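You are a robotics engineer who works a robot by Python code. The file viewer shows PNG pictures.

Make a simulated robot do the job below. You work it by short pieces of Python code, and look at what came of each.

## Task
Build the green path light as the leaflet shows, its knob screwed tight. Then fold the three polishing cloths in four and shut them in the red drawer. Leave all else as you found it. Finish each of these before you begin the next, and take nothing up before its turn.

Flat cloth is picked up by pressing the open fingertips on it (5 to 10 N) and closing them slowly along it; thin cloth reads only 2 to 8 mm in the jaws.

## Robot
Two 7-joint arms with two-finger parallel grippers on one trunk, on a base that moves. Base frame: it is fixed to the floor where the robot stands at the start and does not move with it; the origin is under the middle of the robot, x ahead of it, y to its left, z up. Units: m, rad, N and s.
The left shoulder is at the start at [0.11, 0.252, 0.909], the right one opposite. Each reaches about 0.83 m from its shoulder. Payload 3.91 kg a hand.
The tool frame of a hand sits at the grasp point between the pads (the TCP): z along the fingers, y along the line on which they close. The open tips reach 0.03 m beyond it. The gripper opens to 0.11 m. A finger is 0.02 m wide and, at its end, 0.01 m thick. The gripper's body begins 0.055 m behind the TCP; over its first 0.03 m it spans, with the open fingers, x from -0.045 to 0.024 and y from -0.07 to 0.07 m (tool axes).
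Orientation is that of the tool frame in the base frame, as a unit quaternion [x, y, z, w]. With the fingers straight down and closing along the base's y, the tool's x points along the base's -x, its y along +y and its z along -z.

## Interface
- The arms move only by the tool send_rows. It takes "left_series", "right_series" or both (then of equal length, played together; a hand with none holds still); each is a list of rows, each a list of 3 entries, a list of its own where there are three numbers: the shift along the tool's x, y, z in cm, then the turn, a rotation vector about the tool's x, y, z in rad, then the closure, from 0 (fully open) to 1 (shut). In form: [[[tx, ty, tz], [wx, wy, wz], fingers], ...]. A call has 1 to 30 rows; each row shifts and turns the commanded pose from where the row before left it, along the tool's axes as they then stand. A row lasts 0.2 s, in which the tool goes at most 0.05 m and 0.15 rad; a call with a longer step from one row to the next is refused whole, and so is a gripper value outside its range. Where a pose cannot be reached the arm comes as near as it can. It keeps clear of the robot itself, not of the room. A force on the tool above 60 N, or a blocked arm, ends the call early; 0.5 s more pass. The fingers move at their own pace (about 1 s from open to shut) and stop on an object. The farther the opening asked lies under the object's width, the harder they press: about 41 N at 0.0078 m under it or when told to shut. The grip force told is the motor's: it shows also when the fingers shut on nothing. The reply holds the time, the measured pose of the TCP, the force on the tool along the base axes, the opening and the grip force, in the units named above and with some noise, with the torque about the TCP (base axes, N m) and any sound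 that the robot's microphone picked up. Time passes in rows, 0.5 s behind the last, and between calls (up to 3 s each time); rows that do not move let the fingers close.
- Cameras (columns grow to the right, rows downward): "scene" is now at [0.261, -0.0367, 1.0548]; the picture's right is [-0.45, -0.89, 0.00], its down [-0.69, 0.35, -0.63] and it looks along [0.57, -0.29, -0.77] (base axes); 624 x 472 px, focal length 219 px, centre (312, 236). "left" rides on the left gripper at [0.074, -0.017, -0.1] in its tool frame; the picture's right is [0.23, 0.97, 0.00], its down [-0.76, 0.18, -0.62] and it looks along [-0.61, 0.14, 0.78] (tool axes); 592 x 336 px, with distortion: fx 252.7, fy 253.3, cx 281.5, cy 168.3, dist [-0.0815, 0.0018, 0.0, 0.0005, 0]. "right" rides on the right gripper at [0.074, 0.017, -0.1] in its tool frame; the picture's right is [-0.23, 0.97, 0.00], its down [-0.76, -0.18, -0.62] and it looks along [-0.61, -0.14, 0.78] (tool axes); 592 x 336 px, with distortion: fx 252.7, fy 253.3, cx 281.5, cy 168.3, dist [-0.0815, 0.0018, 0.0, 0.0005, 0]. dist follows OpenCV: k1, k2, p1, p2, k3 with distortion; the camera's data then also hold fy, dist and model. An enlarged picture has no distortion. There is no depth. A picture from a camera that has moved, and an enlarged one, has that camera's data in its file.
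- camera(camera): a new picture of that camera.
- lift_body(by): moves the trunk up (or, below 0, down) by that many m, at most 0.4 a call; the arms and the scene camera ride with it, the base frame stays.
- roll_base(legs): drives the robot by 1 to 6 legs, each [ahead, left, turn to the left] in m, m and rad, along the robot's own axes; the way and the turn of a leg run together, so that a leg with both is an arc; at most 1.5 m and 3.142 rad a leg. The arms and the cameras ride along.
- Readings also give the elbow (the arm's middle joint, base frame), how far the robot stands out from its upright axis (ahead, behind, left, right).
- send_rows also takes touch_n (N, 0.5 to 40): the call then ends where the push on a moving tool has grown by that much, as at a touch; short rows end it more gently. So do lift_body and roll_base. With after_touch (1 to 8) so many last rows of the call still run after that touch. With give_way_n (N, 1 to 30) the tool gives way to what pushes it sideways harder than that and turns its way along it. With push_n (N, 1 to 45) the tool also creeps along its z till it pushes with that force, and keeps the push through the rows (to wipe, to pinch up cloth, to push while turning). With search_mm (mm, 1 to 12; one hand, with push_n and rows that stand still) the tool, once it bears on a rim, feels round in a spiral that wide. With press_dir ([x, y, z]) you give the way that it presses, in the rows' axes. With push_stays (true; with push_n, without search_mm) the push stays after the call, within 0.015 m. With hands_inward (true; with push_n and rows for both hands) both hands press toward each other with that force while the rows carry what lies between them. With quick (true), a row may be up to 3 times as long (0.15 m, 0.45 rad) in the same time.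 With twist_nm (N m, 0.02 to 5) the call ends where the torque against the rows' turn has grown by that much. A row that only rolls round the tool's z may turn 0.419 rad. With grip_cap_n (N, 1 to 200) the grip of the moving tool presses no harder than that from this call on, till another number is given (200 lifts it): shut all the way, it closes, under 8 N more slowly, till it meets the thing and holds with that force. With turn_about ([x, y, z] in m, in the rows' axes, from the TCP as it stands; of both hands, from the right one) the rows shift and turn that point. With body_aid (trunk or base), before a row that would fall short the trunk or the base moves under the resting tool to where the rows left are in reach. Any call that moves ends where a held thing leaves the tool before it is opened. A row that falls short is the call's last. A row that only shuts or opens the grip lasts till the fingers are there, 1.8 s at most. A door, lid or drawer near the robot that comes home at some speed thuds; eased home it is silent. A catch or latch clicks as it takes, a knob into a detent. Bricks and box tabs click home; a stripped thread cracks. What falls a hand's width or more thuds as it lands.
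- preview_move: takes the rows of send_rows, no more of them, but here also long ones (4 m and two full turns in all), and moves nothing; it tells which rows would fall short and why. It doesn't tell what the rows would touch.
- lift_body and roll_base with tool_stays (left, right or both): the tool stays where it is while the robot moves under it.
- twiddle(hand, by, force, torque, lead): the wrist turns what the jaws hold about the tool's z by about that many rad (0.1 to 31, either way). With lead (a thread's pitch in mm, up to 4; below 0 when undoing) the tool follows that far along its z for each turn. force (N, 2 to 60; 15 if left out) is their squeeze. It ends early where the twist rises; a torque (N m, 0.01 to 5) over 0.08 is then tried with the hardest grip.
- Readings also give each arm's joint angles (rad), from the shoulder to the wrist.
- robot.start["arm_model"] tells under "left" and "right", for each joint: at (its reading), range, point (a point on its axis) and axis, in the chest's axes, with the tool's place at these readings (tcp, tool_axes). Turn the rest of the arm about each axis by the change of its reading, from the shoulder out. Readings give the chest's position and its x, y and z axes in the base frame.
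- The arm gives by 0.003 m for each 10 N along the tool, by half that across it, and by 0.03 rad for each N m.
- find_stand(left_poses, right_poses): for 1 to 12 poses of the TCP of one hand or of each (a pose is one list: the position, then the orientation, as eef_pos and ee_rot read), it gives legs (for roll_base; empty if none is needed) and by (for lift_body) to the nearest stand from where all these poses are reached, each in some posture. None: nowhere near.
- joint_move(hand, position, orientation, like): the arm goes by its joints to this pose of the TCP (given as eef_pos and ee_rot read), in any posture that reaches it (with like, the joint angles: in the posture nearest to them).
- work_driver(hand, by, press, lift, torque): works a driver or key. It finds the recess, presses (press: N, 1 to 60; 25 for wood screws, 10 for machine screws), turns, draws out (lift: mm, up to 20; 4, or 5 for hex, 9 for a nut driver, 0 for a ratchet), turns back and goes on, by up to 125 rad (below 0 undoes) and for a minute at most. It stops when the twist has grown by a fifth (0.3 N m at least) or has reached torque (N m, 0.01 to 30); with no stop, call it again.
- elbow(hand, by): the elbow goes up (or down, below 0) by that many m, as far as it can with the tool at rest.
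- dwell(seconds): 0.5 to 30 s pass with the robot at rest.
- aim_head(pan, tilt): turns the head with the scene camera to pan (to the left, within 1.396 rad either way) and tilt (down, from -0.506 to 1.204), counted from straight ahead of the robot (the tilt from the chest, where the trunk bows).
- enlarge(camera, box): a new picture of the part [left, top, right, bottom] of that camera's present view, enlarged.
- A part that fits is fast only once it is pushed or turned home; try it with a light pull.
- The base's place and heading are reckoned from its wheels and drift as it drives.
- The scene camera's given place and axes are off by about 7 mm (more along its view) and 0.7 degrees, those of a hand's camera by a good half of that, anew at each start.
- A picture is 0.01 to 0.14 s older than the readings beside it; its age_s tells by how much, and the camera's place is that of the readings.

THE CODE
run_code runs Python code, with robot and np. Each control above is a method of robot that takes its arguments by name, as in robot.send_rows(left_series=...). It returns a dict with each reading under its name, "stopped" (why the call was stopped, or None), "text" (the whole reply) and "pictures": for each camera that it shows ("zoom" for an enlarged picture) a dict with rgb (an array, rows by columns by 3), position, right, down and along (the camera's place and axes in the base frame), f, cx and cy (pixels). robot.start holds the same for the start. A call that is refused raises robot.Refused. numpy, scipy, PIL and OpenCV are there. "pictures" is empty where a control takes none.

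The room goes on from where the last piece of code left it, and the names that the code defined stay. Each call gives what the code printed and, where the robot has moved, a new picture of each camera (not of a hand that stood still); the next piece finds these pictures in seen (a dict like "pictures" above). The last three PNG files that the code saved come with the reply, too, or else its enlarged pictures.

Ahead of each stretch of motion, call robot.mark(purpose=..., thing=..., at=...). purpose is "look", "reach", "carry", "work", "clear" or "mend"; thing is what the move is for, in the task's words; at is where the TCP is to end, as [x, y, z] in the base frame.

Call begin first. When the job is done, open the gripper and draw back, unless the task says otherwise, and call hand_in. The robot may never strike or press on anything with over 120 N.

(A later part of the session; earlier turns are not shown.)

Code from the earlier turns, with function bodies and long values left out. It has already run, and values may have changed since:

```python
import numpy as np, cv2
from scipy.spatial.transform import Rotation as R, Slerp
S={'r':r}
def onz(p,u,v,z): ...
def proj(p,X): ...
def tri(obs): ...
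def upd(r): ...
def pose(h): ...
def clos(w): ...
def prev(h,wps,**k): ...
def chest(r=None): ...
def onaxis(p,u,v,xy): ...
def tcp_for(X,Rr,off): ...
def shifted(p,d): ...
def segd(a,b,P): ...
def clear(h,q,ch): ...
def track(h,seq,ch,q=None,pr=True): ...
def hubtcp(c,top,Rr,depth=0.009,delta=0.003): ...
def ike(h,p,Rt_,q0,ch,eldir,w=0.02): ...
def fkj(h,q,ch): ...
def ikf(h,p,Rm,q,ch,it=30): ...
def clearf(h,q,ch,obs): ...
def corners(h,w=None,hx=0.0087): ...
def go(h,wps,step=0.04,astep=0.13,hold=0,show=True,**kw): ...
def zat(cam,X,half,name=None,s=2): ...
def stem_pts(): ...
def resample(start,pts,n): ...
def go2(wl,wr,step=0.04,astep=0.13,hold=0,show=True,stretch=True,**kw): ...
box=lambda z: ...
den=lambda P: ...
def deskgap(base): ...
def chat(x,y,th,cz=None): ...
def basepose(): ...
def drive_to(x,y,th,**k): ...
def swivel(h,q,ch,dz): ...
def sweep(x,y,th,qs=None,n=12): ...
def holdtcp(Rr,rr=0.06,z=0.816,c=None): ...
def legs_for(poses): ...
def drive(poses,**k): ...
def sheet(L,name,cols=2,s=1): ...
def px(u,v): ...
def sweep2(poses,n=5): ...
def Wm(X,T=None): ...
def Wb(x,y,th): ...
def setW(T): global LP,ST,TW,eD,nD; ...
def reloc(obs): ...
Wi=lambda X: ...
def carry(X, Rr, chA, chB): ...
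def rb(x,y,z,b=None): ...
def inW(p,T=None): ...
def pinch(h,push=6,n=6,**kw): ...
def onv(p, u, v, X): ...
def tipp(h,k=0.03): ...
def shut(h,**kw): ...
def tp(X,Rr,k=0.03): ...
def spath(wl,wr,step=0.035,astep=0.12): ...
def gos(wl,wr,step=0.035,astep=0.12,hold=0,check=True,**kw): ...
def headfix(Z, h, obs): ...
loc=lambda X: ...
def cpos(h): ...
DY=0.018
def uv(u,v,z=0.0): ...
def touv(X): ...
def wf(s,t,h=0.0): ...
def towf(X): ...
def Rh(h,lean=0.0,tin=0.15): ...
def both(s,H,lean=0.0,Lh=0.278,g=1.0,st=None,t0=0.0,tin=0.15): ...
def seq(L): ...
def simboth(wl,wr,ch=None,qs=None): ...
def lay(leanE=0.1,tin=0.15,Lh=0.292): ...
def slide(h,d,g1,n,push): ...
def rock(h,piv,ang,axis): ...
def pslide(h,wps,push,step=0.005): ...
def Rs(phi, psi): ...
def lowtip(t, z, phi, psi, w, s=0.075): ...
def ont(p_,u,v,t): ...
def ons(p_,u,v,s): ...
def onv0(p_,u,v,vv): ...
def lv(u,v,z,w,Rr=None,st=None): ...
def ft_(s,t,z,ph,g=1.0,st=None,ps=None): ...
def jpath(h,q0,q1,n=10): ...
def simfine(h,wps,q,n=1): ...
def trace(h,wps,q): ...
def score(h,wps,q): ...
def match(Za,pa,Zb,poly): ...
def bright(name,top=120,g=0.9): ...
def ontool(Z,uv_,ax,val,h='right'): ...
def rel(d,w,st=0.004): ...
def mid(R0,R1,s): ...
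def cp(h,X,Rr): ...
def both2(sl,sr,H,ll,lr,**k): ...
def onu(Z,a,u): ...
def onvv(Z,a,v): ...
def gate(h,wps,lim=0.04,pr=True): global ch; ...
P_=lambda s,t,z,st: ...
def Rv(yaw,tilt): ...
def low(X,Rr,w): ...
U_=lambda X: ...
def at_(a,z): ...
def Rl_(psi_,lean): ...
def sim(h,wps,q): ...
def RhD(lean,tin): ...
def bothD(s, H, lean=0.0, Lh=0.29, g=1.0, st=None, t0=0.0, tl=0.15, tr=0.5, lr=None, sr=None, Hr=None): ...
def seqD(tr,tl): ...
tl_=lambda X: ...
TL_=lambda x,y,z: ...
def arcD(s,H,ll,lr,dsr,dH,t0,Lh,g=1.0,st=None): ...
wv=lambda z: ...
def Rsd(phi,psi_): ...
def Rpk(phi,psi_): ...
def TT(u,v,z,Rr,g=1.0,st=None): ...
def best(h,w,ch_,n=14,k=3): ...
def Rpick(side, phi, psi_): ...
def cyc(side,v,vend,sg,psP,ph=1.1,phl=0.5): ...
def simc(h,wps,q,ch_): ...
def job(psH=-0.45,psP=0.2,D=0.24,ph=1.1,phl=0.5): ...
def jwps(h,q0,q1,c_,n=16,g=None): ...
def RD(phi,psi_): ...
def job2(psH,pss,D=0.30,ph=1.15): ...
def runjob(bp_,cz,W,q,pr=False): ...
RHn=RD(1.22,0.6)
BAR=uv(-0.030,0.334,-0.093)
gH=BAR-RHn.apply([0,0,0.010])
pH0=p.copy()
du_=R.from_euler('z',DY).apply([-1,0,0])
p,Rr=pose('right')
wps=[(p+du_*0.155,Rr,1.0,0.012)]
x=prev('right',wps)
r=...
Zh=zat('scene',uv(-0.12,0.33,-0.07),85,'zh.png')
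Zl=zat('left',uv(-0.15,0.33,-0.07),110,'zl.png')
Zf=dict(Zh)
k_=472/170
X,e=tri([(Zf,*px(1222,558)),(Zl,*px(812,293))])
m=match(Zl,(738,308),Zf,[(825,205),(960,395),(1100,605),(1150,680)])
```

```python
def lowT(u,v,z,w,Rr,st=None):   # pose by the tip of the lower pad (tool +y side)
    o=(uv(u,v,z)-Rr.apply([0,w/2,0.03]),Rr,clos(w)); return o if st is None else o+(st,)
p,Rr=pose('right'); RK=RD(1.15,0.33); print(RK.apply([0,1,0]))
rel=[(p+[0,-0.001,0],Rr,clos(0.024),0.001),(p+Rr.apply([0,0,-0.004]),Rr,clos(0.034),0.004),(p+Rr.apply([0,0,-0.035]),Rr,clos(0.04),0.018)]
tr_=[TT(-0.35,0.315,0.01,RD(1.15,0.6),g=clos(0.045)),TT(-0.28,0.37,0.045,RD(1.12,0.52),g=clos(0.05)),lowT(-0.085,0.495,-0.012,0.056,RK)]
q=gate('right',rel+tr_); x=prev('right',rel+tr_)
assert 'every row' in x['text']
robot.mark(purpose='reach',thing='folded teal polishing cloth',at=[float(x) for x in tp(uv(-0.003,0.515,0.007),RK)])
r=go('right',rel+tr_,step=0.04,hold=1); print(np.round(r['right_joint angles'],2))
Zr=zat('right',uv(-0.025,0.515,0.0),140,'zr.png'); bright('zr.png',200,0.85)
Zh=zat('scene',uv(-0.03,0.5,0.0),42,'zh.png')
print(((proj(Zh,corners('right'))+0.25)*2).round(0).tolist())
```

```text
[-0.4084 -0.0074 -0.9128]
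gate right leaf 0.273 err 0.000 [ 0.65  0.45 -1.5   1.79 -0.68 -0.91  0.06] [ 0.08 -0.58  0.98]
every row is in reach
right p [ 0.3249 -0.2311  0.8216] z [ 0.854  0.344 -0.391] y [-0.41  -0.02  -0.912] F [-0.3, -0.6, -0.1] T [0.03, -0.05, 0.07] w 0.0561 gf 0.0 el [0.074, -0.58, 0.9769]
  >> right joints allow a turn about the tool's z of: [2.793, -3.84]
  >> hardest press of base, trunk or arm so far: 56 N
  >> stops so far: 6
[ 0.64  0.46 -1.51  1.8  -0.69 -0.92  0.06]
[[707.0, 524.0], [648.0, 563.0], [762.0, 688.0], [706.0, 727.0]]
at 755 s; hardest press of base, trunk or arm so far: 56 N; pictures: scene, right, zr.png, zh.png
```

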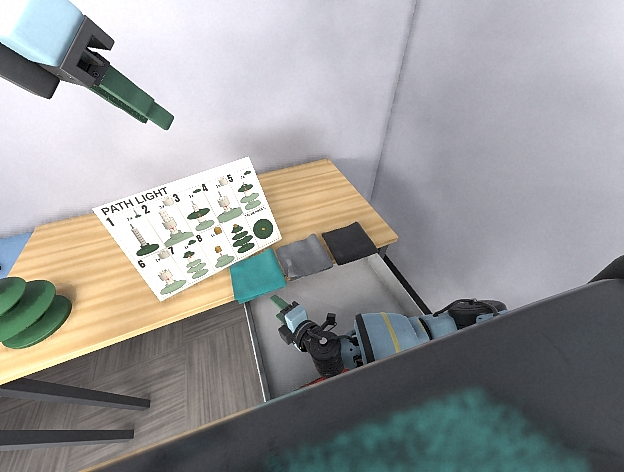

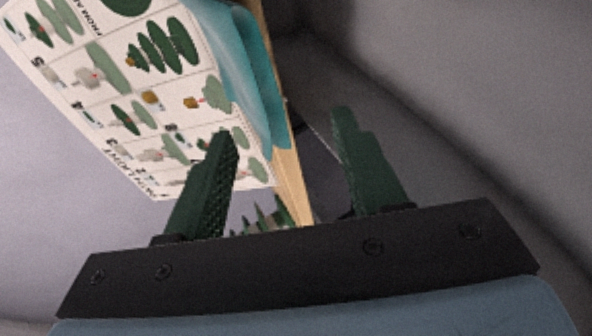

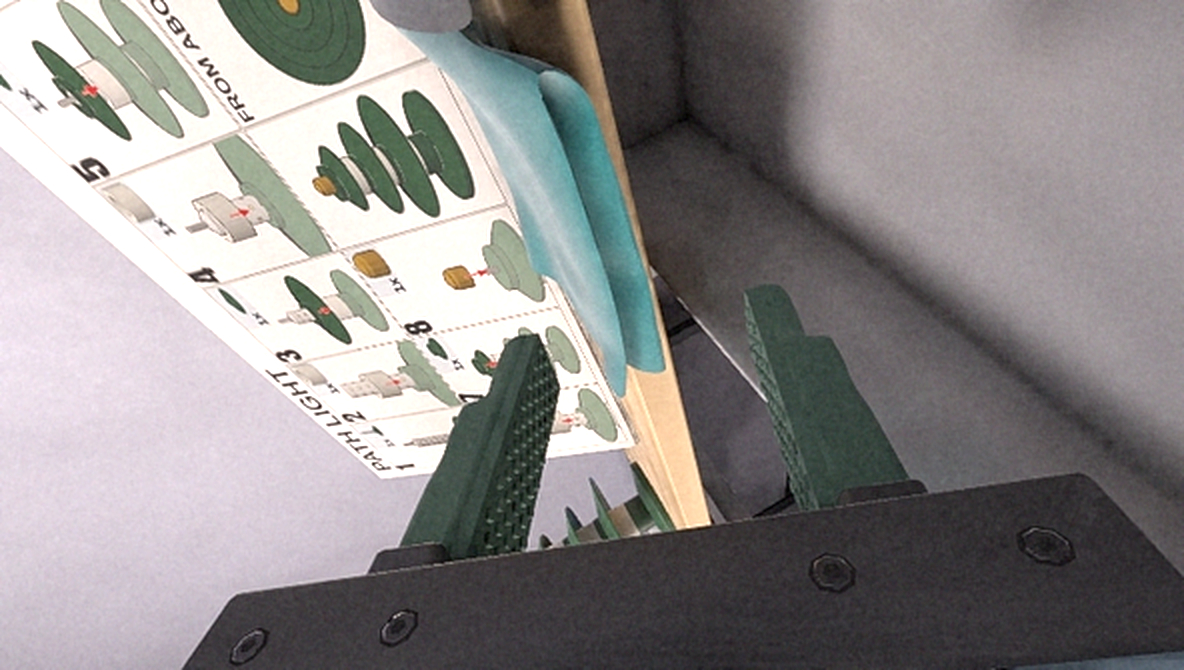

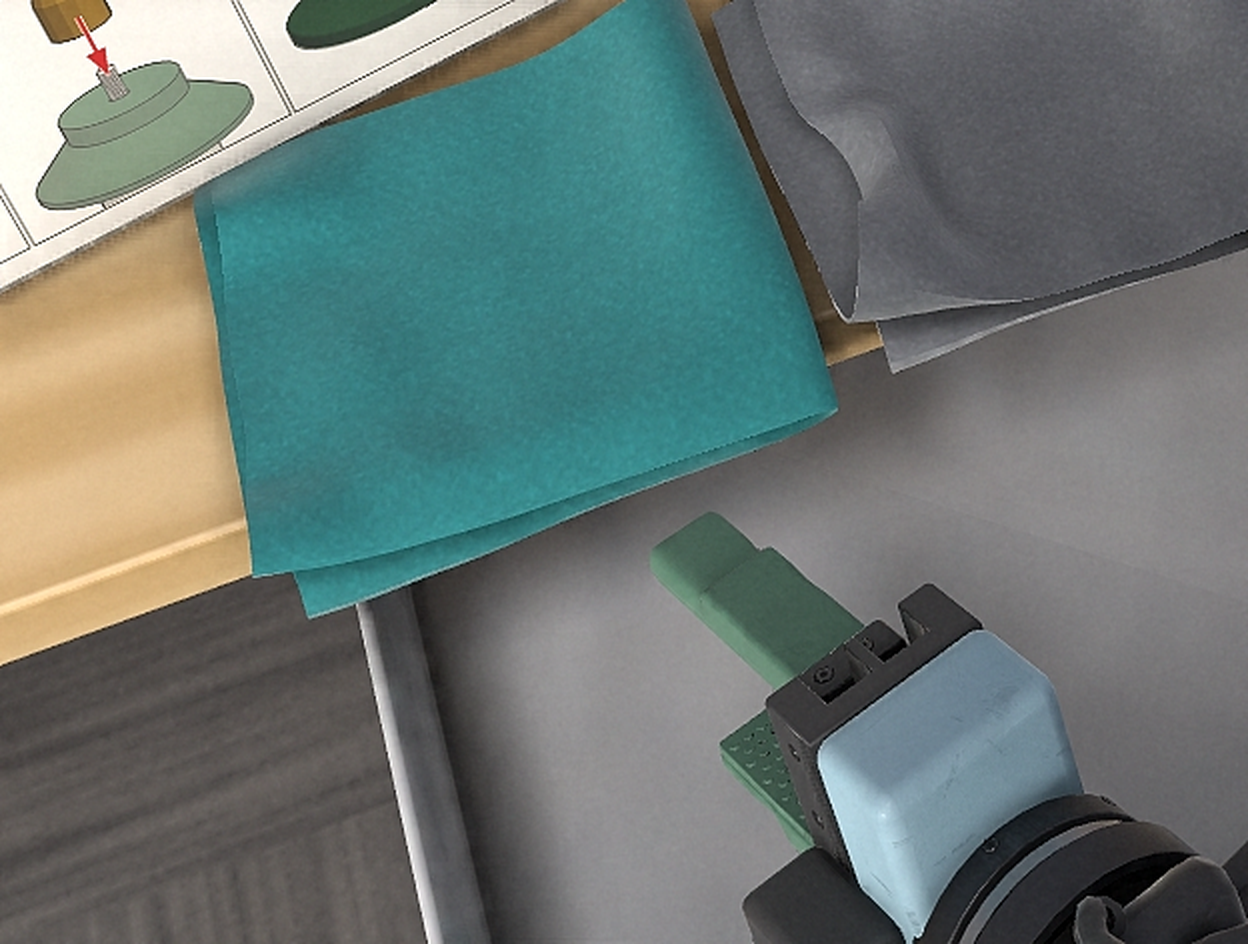

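```python
Zf=headfix(Zh,'right',{3:(720,742)})
for nm,a,b in [('low L',(308,617),(655,372)),('up L',(252,576),(622,395)),('FR',(836,408),(548,72))]:
    X,e=tri([(Zf,*px(*a)),(Zr,*px(*b))]); print(nm,U_(X),e)
m=match(Zf,(570,517),Zr,[(570,75),(598,120),(625,210),(648,290),(662,365)]); print('lower mid',m[0],U_(m[1]),m[2])
m=match(Zf,(560,505),Zr,[(540,90),(565,160),(595,250),(615,320),(625,370)]); print('upper mid',m[0],U_(m[1]),m[2])
m=match(Zf,(125,622),Zr,[(585,0),(625,170),(670,350),(711,523)]); print('desk lower edge',m[0],U_(m[1]),m[2])
m=match(Zf,(852,356),Zr,[(570,-65),(585,0),(625,170),(670,350),(711,523)]); print('desk lower edge',m[0],U_(m[1]),m[2])
print(onu(Zr,(625,170),0.0),onu(Zr,(670,350),0.0))
```

```text
offset [14. 15.]
low L [-0.0242  0.5903 -0.0051] [0.0029, 0.0029]
up L [-0.0193  0.5988  0.0148] [0.002, 0.002]
FR [-0.0258  0.4443 -0.0001] [0.0, 0.0]
lower mid 0.0001827812615751939 [-0.0227  0.5212 -0.0115] [640.8621 265.1724]
upper mid 0.00013891705798974526 [-0.0283  0.5218  0.0063] [608.1034 295.8621]
desk lower edge 0.0007022861474101144 [ 0.0016  0.6406 -0.0226] [677.069  379.8276]
desk lower edge 5.254139442860402e-05 [ 0.003   0.4329 -0.0252] [574.6552 -44.8276]
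[ 0.      0.4965 -0.0228] [ 0.      0.6077 -0.022 ]
at 755 s; hardest press of base, trunk or arm so far: 56 N; pictures: none, as the robot has not moved
```

```python
def pickpath(v,Rr,zl=-0.033,ue=-0.005):
    return [lowT(-0.05,v-0.014,zl+0.002,0.062,Rr,st=0.02),lowT(ue-0.002,v,zl,0.062,Rr,st=0.015),lowT(ue-0.001,v,-0.017,0.045,Rr,st=0.006),lowT(ue,v,-0.002,0.024,Rr,st=0.005)]
wps=pickpath(0.525,RK); gate('right',wps); r=go('right',wps,hold=1)
assert not r['bad'] and np.linalg.norm(r['right_ft_force'])<3
Zr=zat('right',uv(-0.02,0.52,0.005),120,'zr0.png'); bright('zr0.png',200,0.85)
Zh=zat('scene',uv(-0.0,0.52,0.0),42,'zh0.png')
```

```text
gate right leaf 0.188 err 0.000 [ 0.76  0.29 -1.47  1.52 -0.59 -0.8   0.06] [ 0.12 -0.53  0.98]
right p [ 0.4073 -0.197   0.8201] z [ 0.856  0.34  -0.39 ] y [-0.413 -0.008 -0.911] F [-0.3, -0.9, -0.2] T [0.03, -0.07, 0.11] w 0.0237 gf 0.0 el [0.124, -0.5309, 0.9851]
  >> right joints allow a turn about the tool's z of: [2.269, -4.014]
  >> hardest press of base, trunk or arm so far: 56 N
  >> stops so far: 6
at 758 s; hardest press of base, trunk or arm so far: 56 N; pictures: scene, right, zr0.png, zh0.png
```

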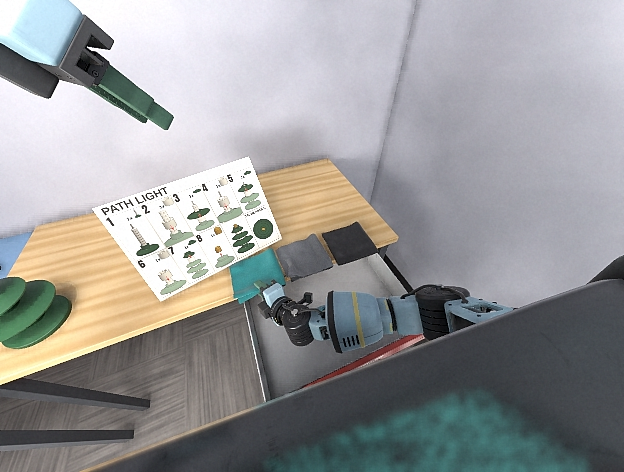

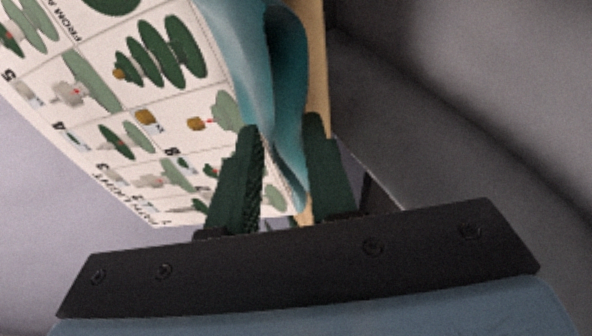

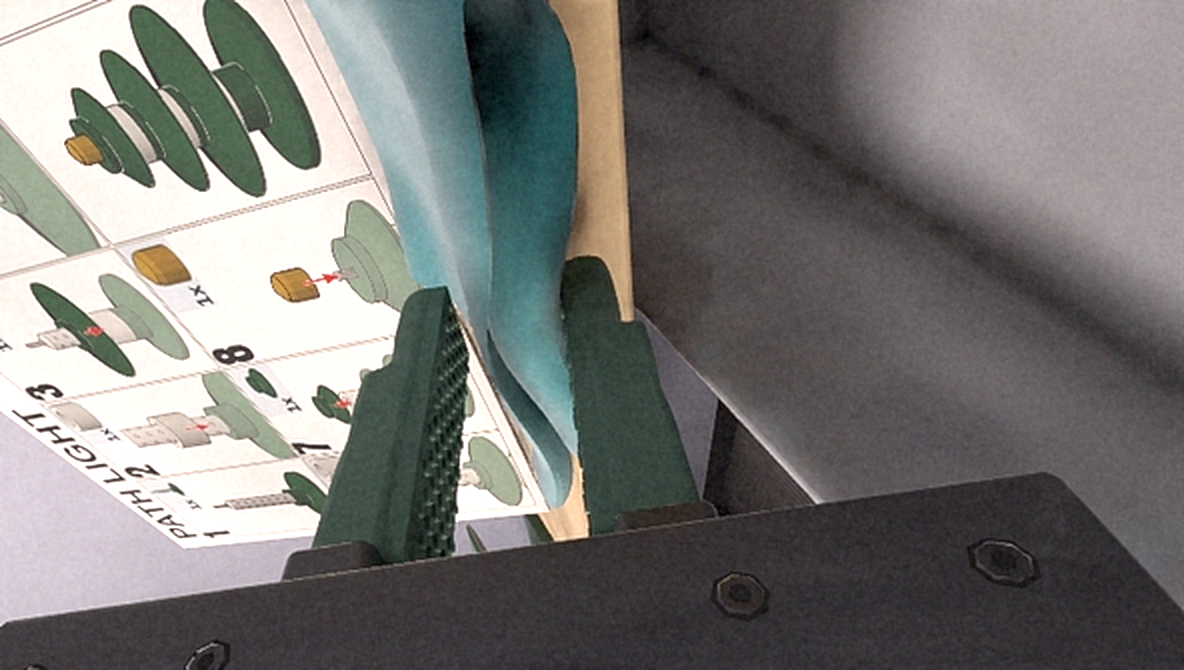

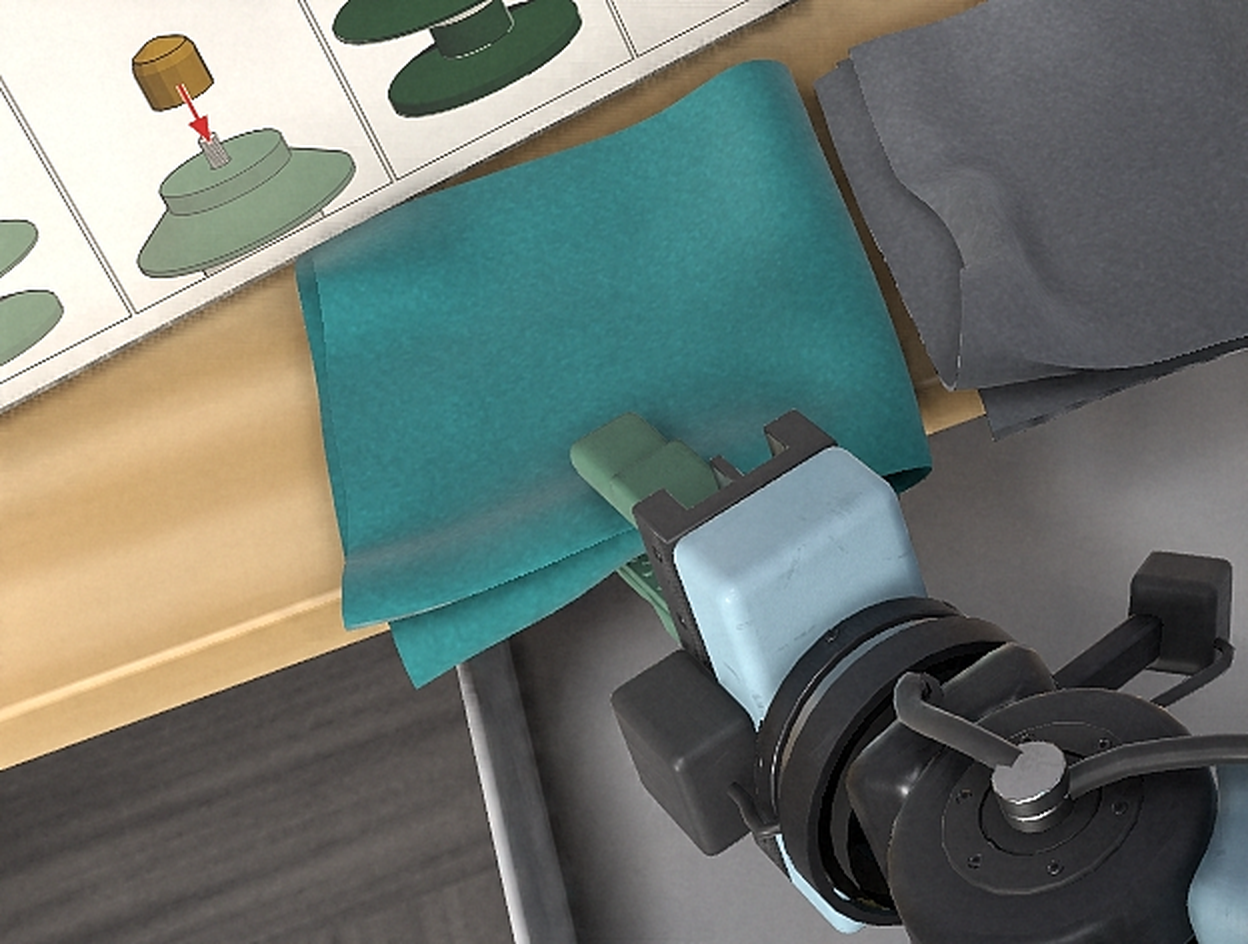

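```python
r=shut('right'); assert r['right_width']>0.003
robot.mark(purpose='carry',thing='folded teal polishing cloth into the red drawer',at=[float(x) for x in tp(uv(-0.17,0.492,-0.11),RD(0.4,0.33))])
def offpath(v,v2,ps_): return [TT(-0.022,v,0.035,RD(1.05,ps_)),TT(-0.055,v,0.07,RD(0.9,ps_)),TT(-0.10,v+(v2-v)*0.4,0.078,RD(0.75,ps_)),TT(-0.108,v2,0.03,RD(0.7,ps_))]
wps=offpath(0.525,0.494,0.33); gate('right',wps); x=prev('right',wps); assert 'every row' in x['text']
r=go('right',wps,step=0.016,hold=2); print(np.round(r['right_joint angles'],2))
Zr=zat('right',uv(-0.08,0.49,-0.03),168,'zr.png'); bright('zr.png',200,0.85)
Zh=zat('scene',uv(-0.08,0.49,-0.03),55,'zh.png'); Zl=zat('left',uv(-0.08,0.49,-0.03),60,'zl.png')
```

```text
right p [ 0.4075 -0.1969  0.8208] z [ 0.857  0.34  -0.387] y [-0.409 -0.007 -0.913] F [0.0, -0.4, 1.8] T [0.02, -0.1, 0.05] w 0.0033 gf 41.0 el [0.124, -0.5309, 0.9851]
  >> right joints allow a turn about the tool's z of: [2.269, -4.014]
  >> hardest press of base, trunk or arm so far: 56 N
  >> stops so far: 6
gate right leaf 0.211 err 0.000 [ 0.82  0.49 -1.49  2.01  0.06 -1.12 -0.17] [ 0.12 -0.59  1.01]
every row is in reach
right p [ 0.3083 -0.2295  0.8513] z [ 0.603  0.336 -0.723] y [-0.765 -0.011 -0.643] F [-0.1, -0.5, -0.5] T [0.05, -0.12, 0.06] w 0.0033 gf 40.8 el [0.1191, -0.5922, 1.009]
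  >> right joints allow a turn about the tool's z of: [2.443, -4.014]
  >> hardest press of base, trunk or arm so far: 56 N
  >> stops so far: 6
[ 0.82  0.49 -1.48  2.    0.06 -1.12 -0.18]
at 763 s; hardest press of base, trunk or arm so far: 56 N; pictures: scene, right, zr.png, zh.png, zl.png
```

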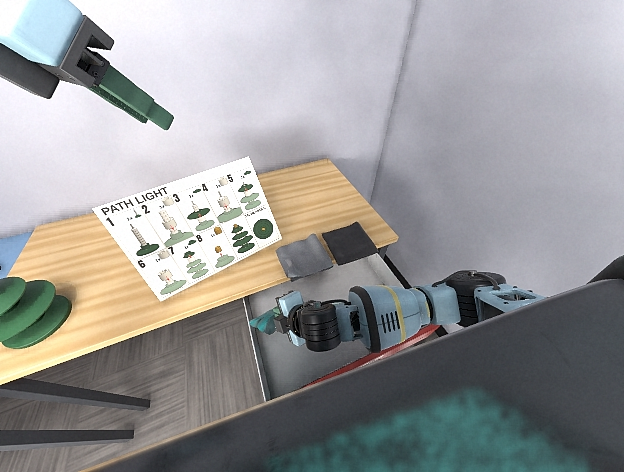

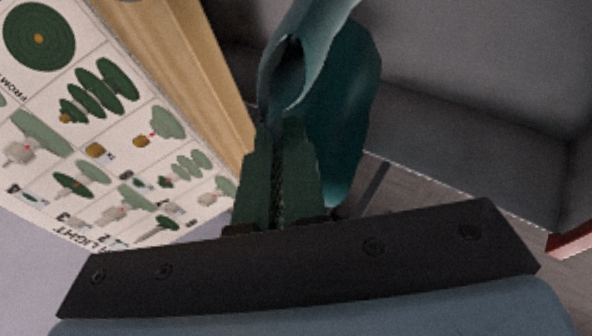

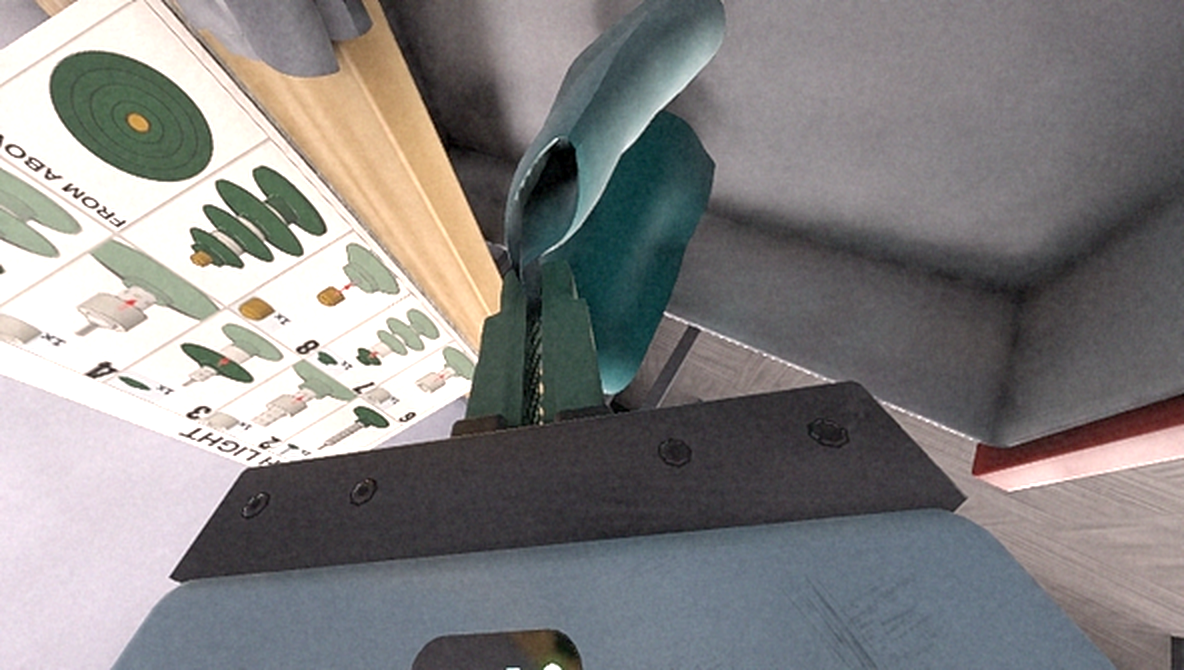

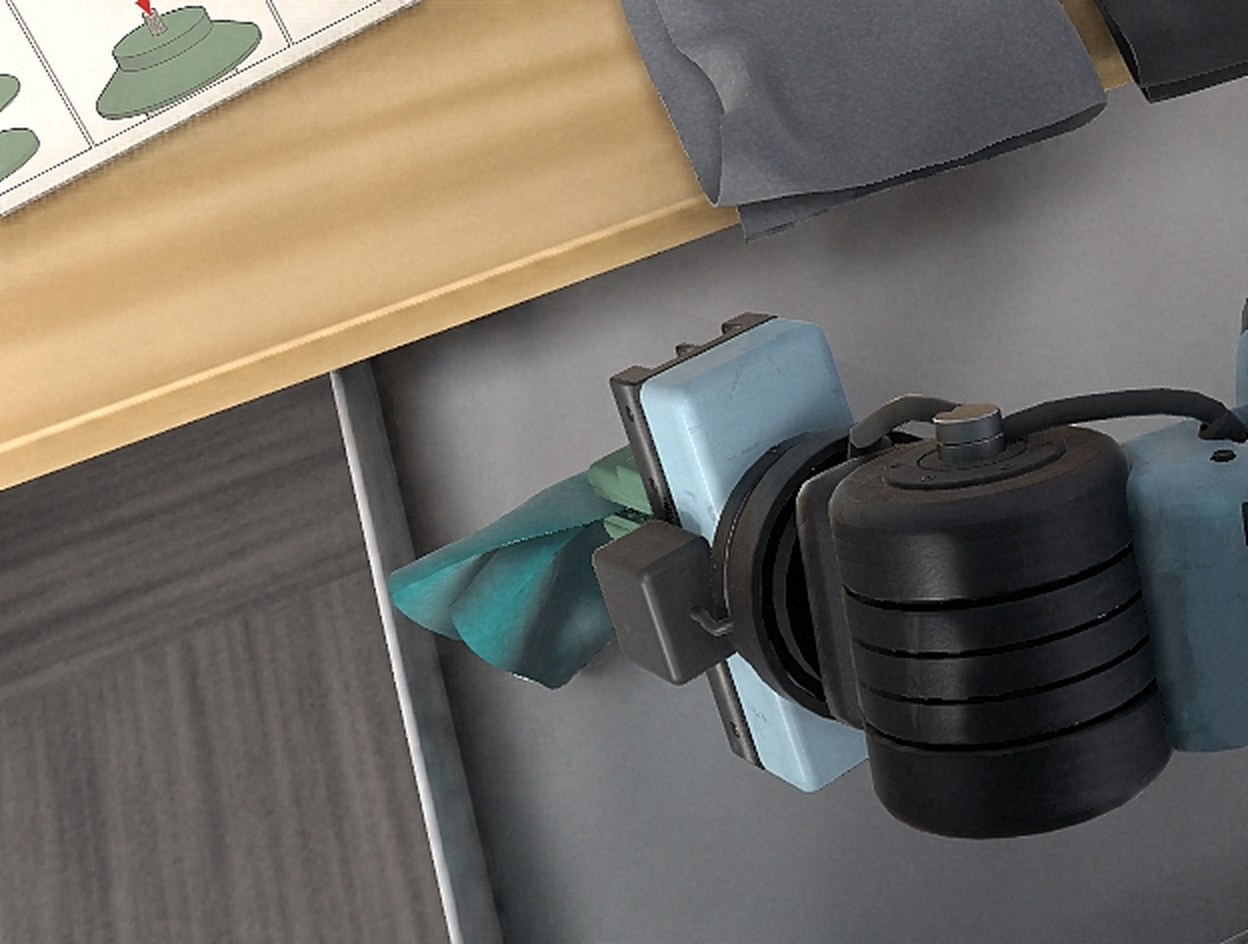

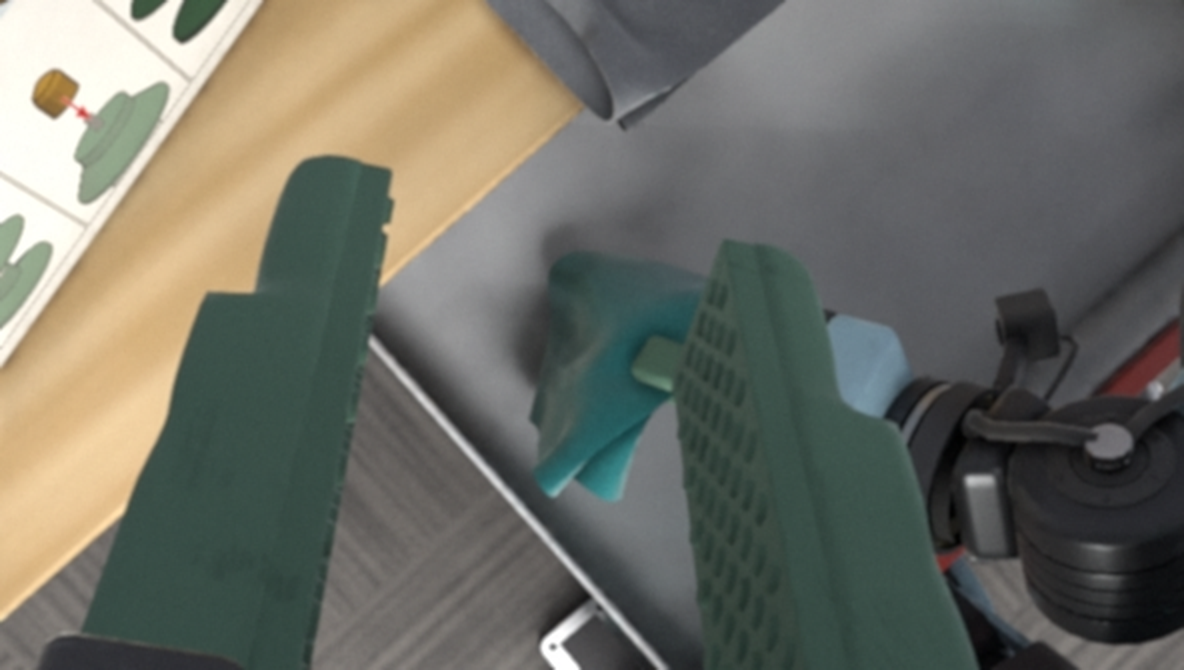

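```python
ch=chest(); qR=np.array(S['r']['right_joint angles'])
for ph_ in (-0.1,-0.25,-0.4):
    print(ph_); trace('right',[TT(-0.085,0.494,0.022,RD(ph_,0.33)),TT(-0.075,0.494,0.0,RD(ph_,0.33)),TT(-0.11,0.494,-0.035,RD(ph_,0.33)),TT(-0.14,0.494,-0.075,RD(ph_,0.33)),TT(-0.165,0.494,-0.11,RD(0.35,0.33))],qR)
Zf=dict(Zh); k_=472/110; Zf['cx']=Zh['cx']+1.2*k_; Zf['cy']=Zh['cy']+1.3*k_
for nm,a,b in [('up L',(390,585),(548,497)),('low L',(455,625),(612,500))]:
    X,e=tri([(Zf,*px(*a)),(Zl,*px(*b))]); print(nm,U_(X),e)
print('floor corner',U_(onvv(Zr,(1020,290),0.58)+[0,0,0]) if 0 else onvv(Zr,(1020,290),0.58),onvv(Zr,(985,445),0.58),onvv(Zr,(448,145),0.58))
```

```text
-0.1
   [ 0.352 -0.229  0.85 ] e 0.000 mg 0.52 leaf 0.165 [ 1.07  0.31 -1.33  1.5   1.2  -1.31 -0.57] el [ 0.2  -0.54  1.06]
   [ 0.362 -0.229  0.828] e 0.000 mg 0.68 leaf 0.146 [ 1.05  0.28 -1.34  1.41  1.2  -1.27 -0.63] el [ 0.19 -0.53  1.05]
   [ 0.327 -0.23   0.793] e 0.000 mg 0.69 leaf 0.151 [ 0.98  0.31 -1.38  1.46  1.13 -1.21 -0.59] el [ 0.18 -0.54  1.03]
   [ 0.297 -0.23   0.753] e 0.000 mg 0.72 leaf 0.165 [ 0.9   0.32 -1.42  1.46  1.07 -1.13 -0.58] el [ 0.16 -0.54  1.02]
   [ 0.26  -0.231  0.717] e 0.000 mg 0.74 leaf 0.187 [ 0.7   0.42 -1.51  1.67  0.32 -0.92 -0.27] el [ 0.09 -0.57  0.98]
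-0.25
   [ 0.356 -0.229  0.849] e 0.000 mg 0.52 leaf 0.146 [ 1.09  0.25 -1.31  1.35  1.34 -1.39 -0.65] el [ 0.2  -0.52  1.06]
   [ 0.366 -0.229  0.827] e 0.000 mg 0.61 leaf 0.127 [ 1.08  0.21 -1.31  1.24  1.34 -1.36 -0.72] el [ 0.2  -0.51  1.06]
   [ 0.331 -0.23   0.792] e 0.000 mg 0.63 leaf 0.132 [ 1.    0.25 -1.35  1.31  1.29 -1.3  -0.68] el [ 0.18 -0.52  1.04]
   [ 0.301 -0.23   0.752] e 0.000 mg 0.66 leaf 0.148 [ 0.92  0.26 -1.39  1.32  1.23 -1.22 -0.68] el [ 0.17 -0.52  1.02]
   [ 0.26  -0.231  0.717] e 0.000 mg 0.69 leaf 0.170 [ 0.7   0.42 -1.51  1.67  0.32 -0.92 -0.27] el [ 0.09 -0.57  0.98]
-0.4
   [ 0.36  -0.229  0.848] e 0.000 mg 0.52 leaf 0.128 [ 1.11  0.18 -1.28  1.17  1.46 -1.49 -0.72] el [ 0.21 -0.5   1.06]
   [ 0.37  -0.229  0.826] e 0.000 mg 0.53 leaf 0.109 [ 1.1   0.13 -1.29  1.04  1.45 -1.46 -0.81] el [ 0.21 -0.48  1.06]
   [ 0.335 -0.23   0.791] e 0.000 mg 0.55 leaf 0.114 [ 1.02  0.17 -1.32  1.13  1.41 -1.39 -0.77] el [ 0.19 -0.5   1.04]
   [ 0.305 -0.23   0.751] e 0.000 mg 0.58 leaf 0.131 [ 0.94  0.19 -1.36  1.14  1.37 -1.32 -0.78] el [ 0.18 -0.5   1.02]
   [ 0.26  -0.231  0.717] e 0.000 mg 0.62 leaf 0.153 [ 0.7   0.42 -1.51  1.67  0.32 -0.92 -0.27] el [ 0.1  -0.57  0.98]
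up L [-0.1128  0.5649  0.0407] [0.0035, 0.0035]
low L [-0.1335  0.5466  0.0452] [0.0058, 0.0058]
floor corner [-0.2775  0.58   -0.1251] [-0.2767  0.58   -0.0321] [ 0.1542  0.58   -0.1285]
at 763 s; hardest press of base, trunk or arm so far: 56 N; pictures: none, as the robot has not moved
```

```python
wps=[TT(-0.085,0.492,0.022,RD(-0.25,0.3))]; gate('right',wps)
r=go('right',wps,step=0.016,astep=0.11,hold=2)
Zr=zat('right',uv(-0.08,0.49,-0.05),168,'zr.png'); bright('zr.png',200,0.85)
Zh=zat('scene',uv(-0.08,0.49,-0.03),55,'zh.png'); Zl=zat('left',uv(-0.08,0.49,-0.03),60,'zl.png')
```

```text
gate right leaf 0.146 err 0.000 [ 1.09  0.24 -1.31  1.35  1.33 -1.42 -0.64] [ 0.21 -0.52  1.06]
right p [ 0.3559 -0.2306  0.8496] z [-0.25   0.285 -0.925] y [-0.967 -0.018  0.255] F [-0.1, -0.7, 0.1] T [0.06, -0.12, -0.01] w 0.0033 gf 41.1 el [0.205, -0.5189, 1.0611]
  >> right joints allow a turn about the tool's z of: [4.014, -2.269]
  >> hardest press of base, trunk or arm so far: 56 N
  >> stops so far: 6
at 768 s; hardest press of base, trunk or arm so far: 56 N; pictures: scene, right, zr.png, zh.png, zl.png
```

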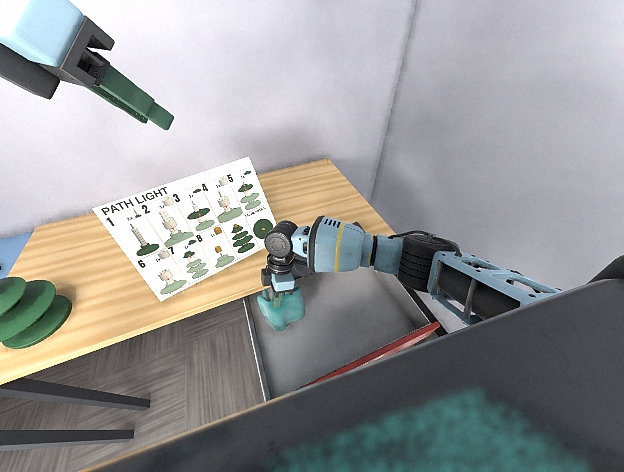

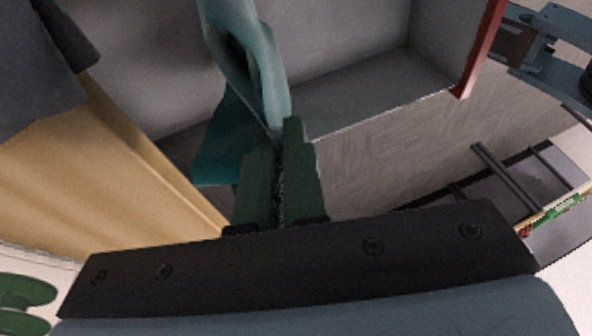

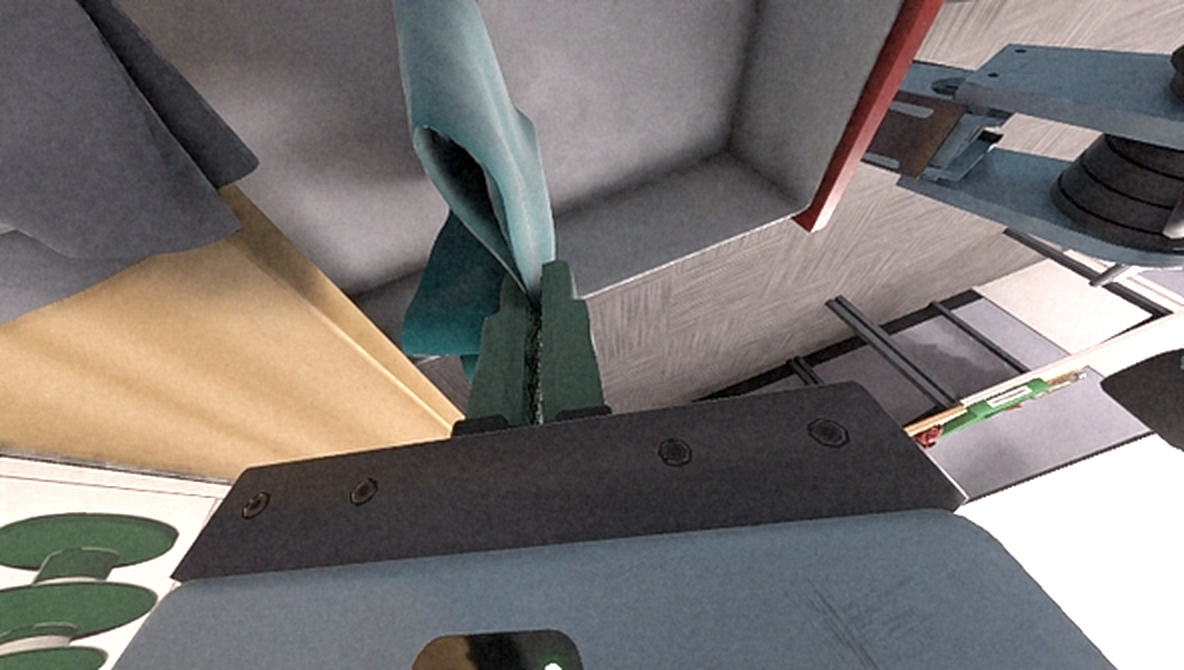

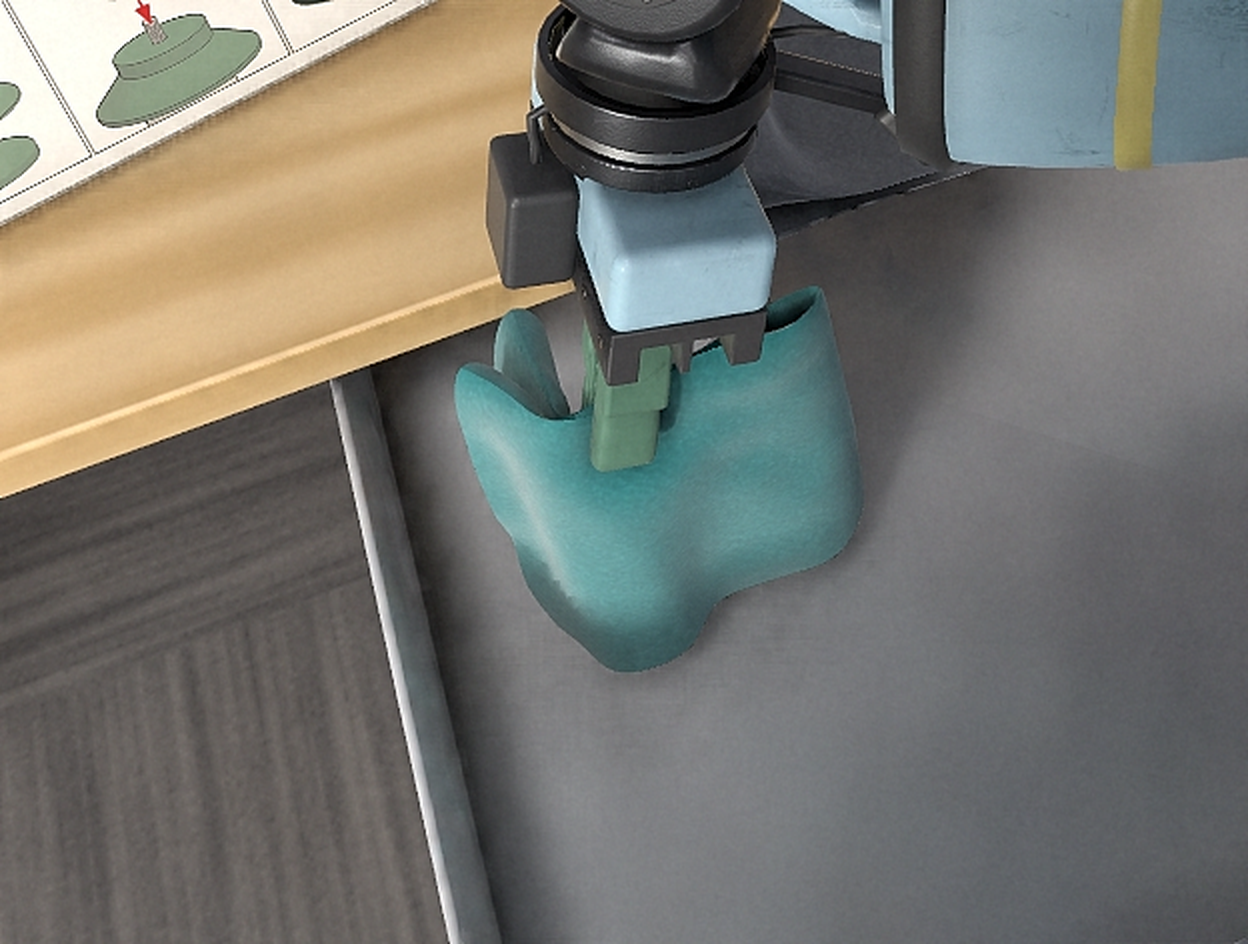

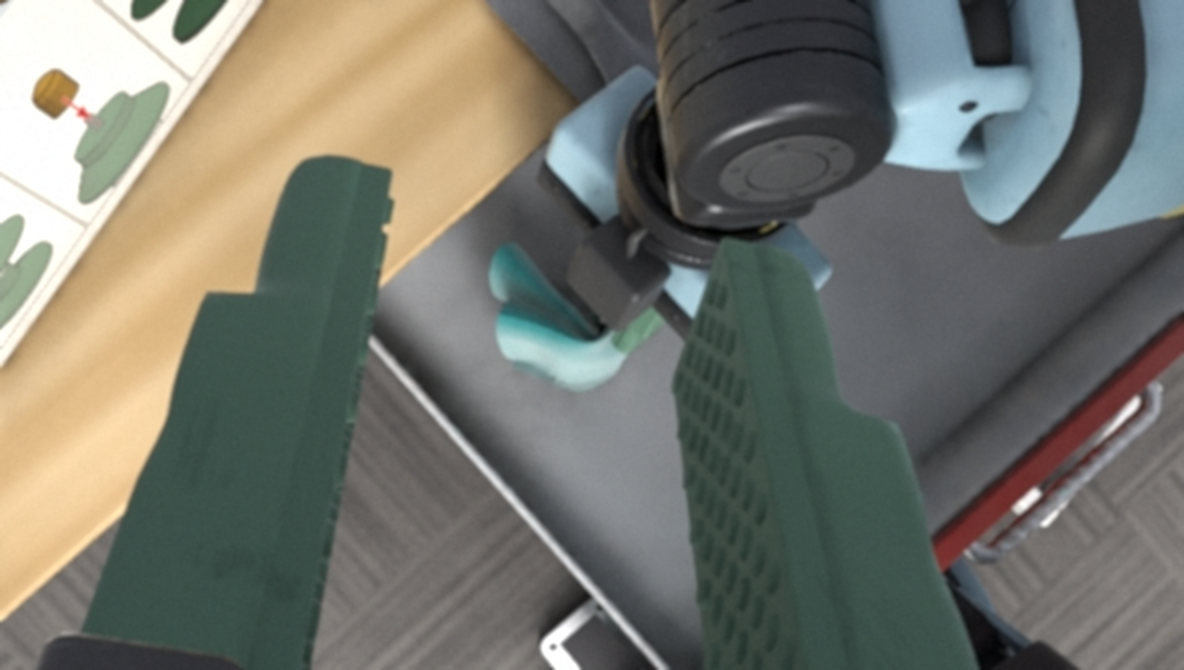

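```python
wps=[TT(-0.058,0.490,0.013,RD(0.12,0.3))]; gate('right',wps)
r=go('right',wps,step=0.01,astep=0.075,hold=2)
Zr=zat('right',uv(-0.06,0.49,-0.05),168,'zr.png'); bright('zr.png',200,0.85)
Zh=zat('scene',uv(-0.07,0.49,-0.04),55,'zh.png'); Zl=zat('left',uv(-0.07,0.49,-0.03),60,'zl.png')
```

```text
gate right leaf 0.148 err 0.000 [ 1.06  0.33 -1.37  1.56  0.98 -1.2  -0.52] [ 0.19 -0.55  1.05]
right p [ 0.3729 -0.2325  0.841 ] z [ 0.114  0.299 -0.947] y [-0.992 -0.014 -0.124] F [-0.4, -0.6, -0.4] T [0.08, -0.02, 0.02] w 0.0033 gf 40.9 el [0.1879, -0.549, 1.0531]
  >> right joints allow a turn about the tool's z of: [4.189, -2.793]
  >> hardest press of base, trunk or arm so far: 56 N
  >> stops so far: 6
at 772 s; hardest press of base, trunk or arm so far: 56 N; pictures: scene, right, zr.png, zh.png, zl.png
```

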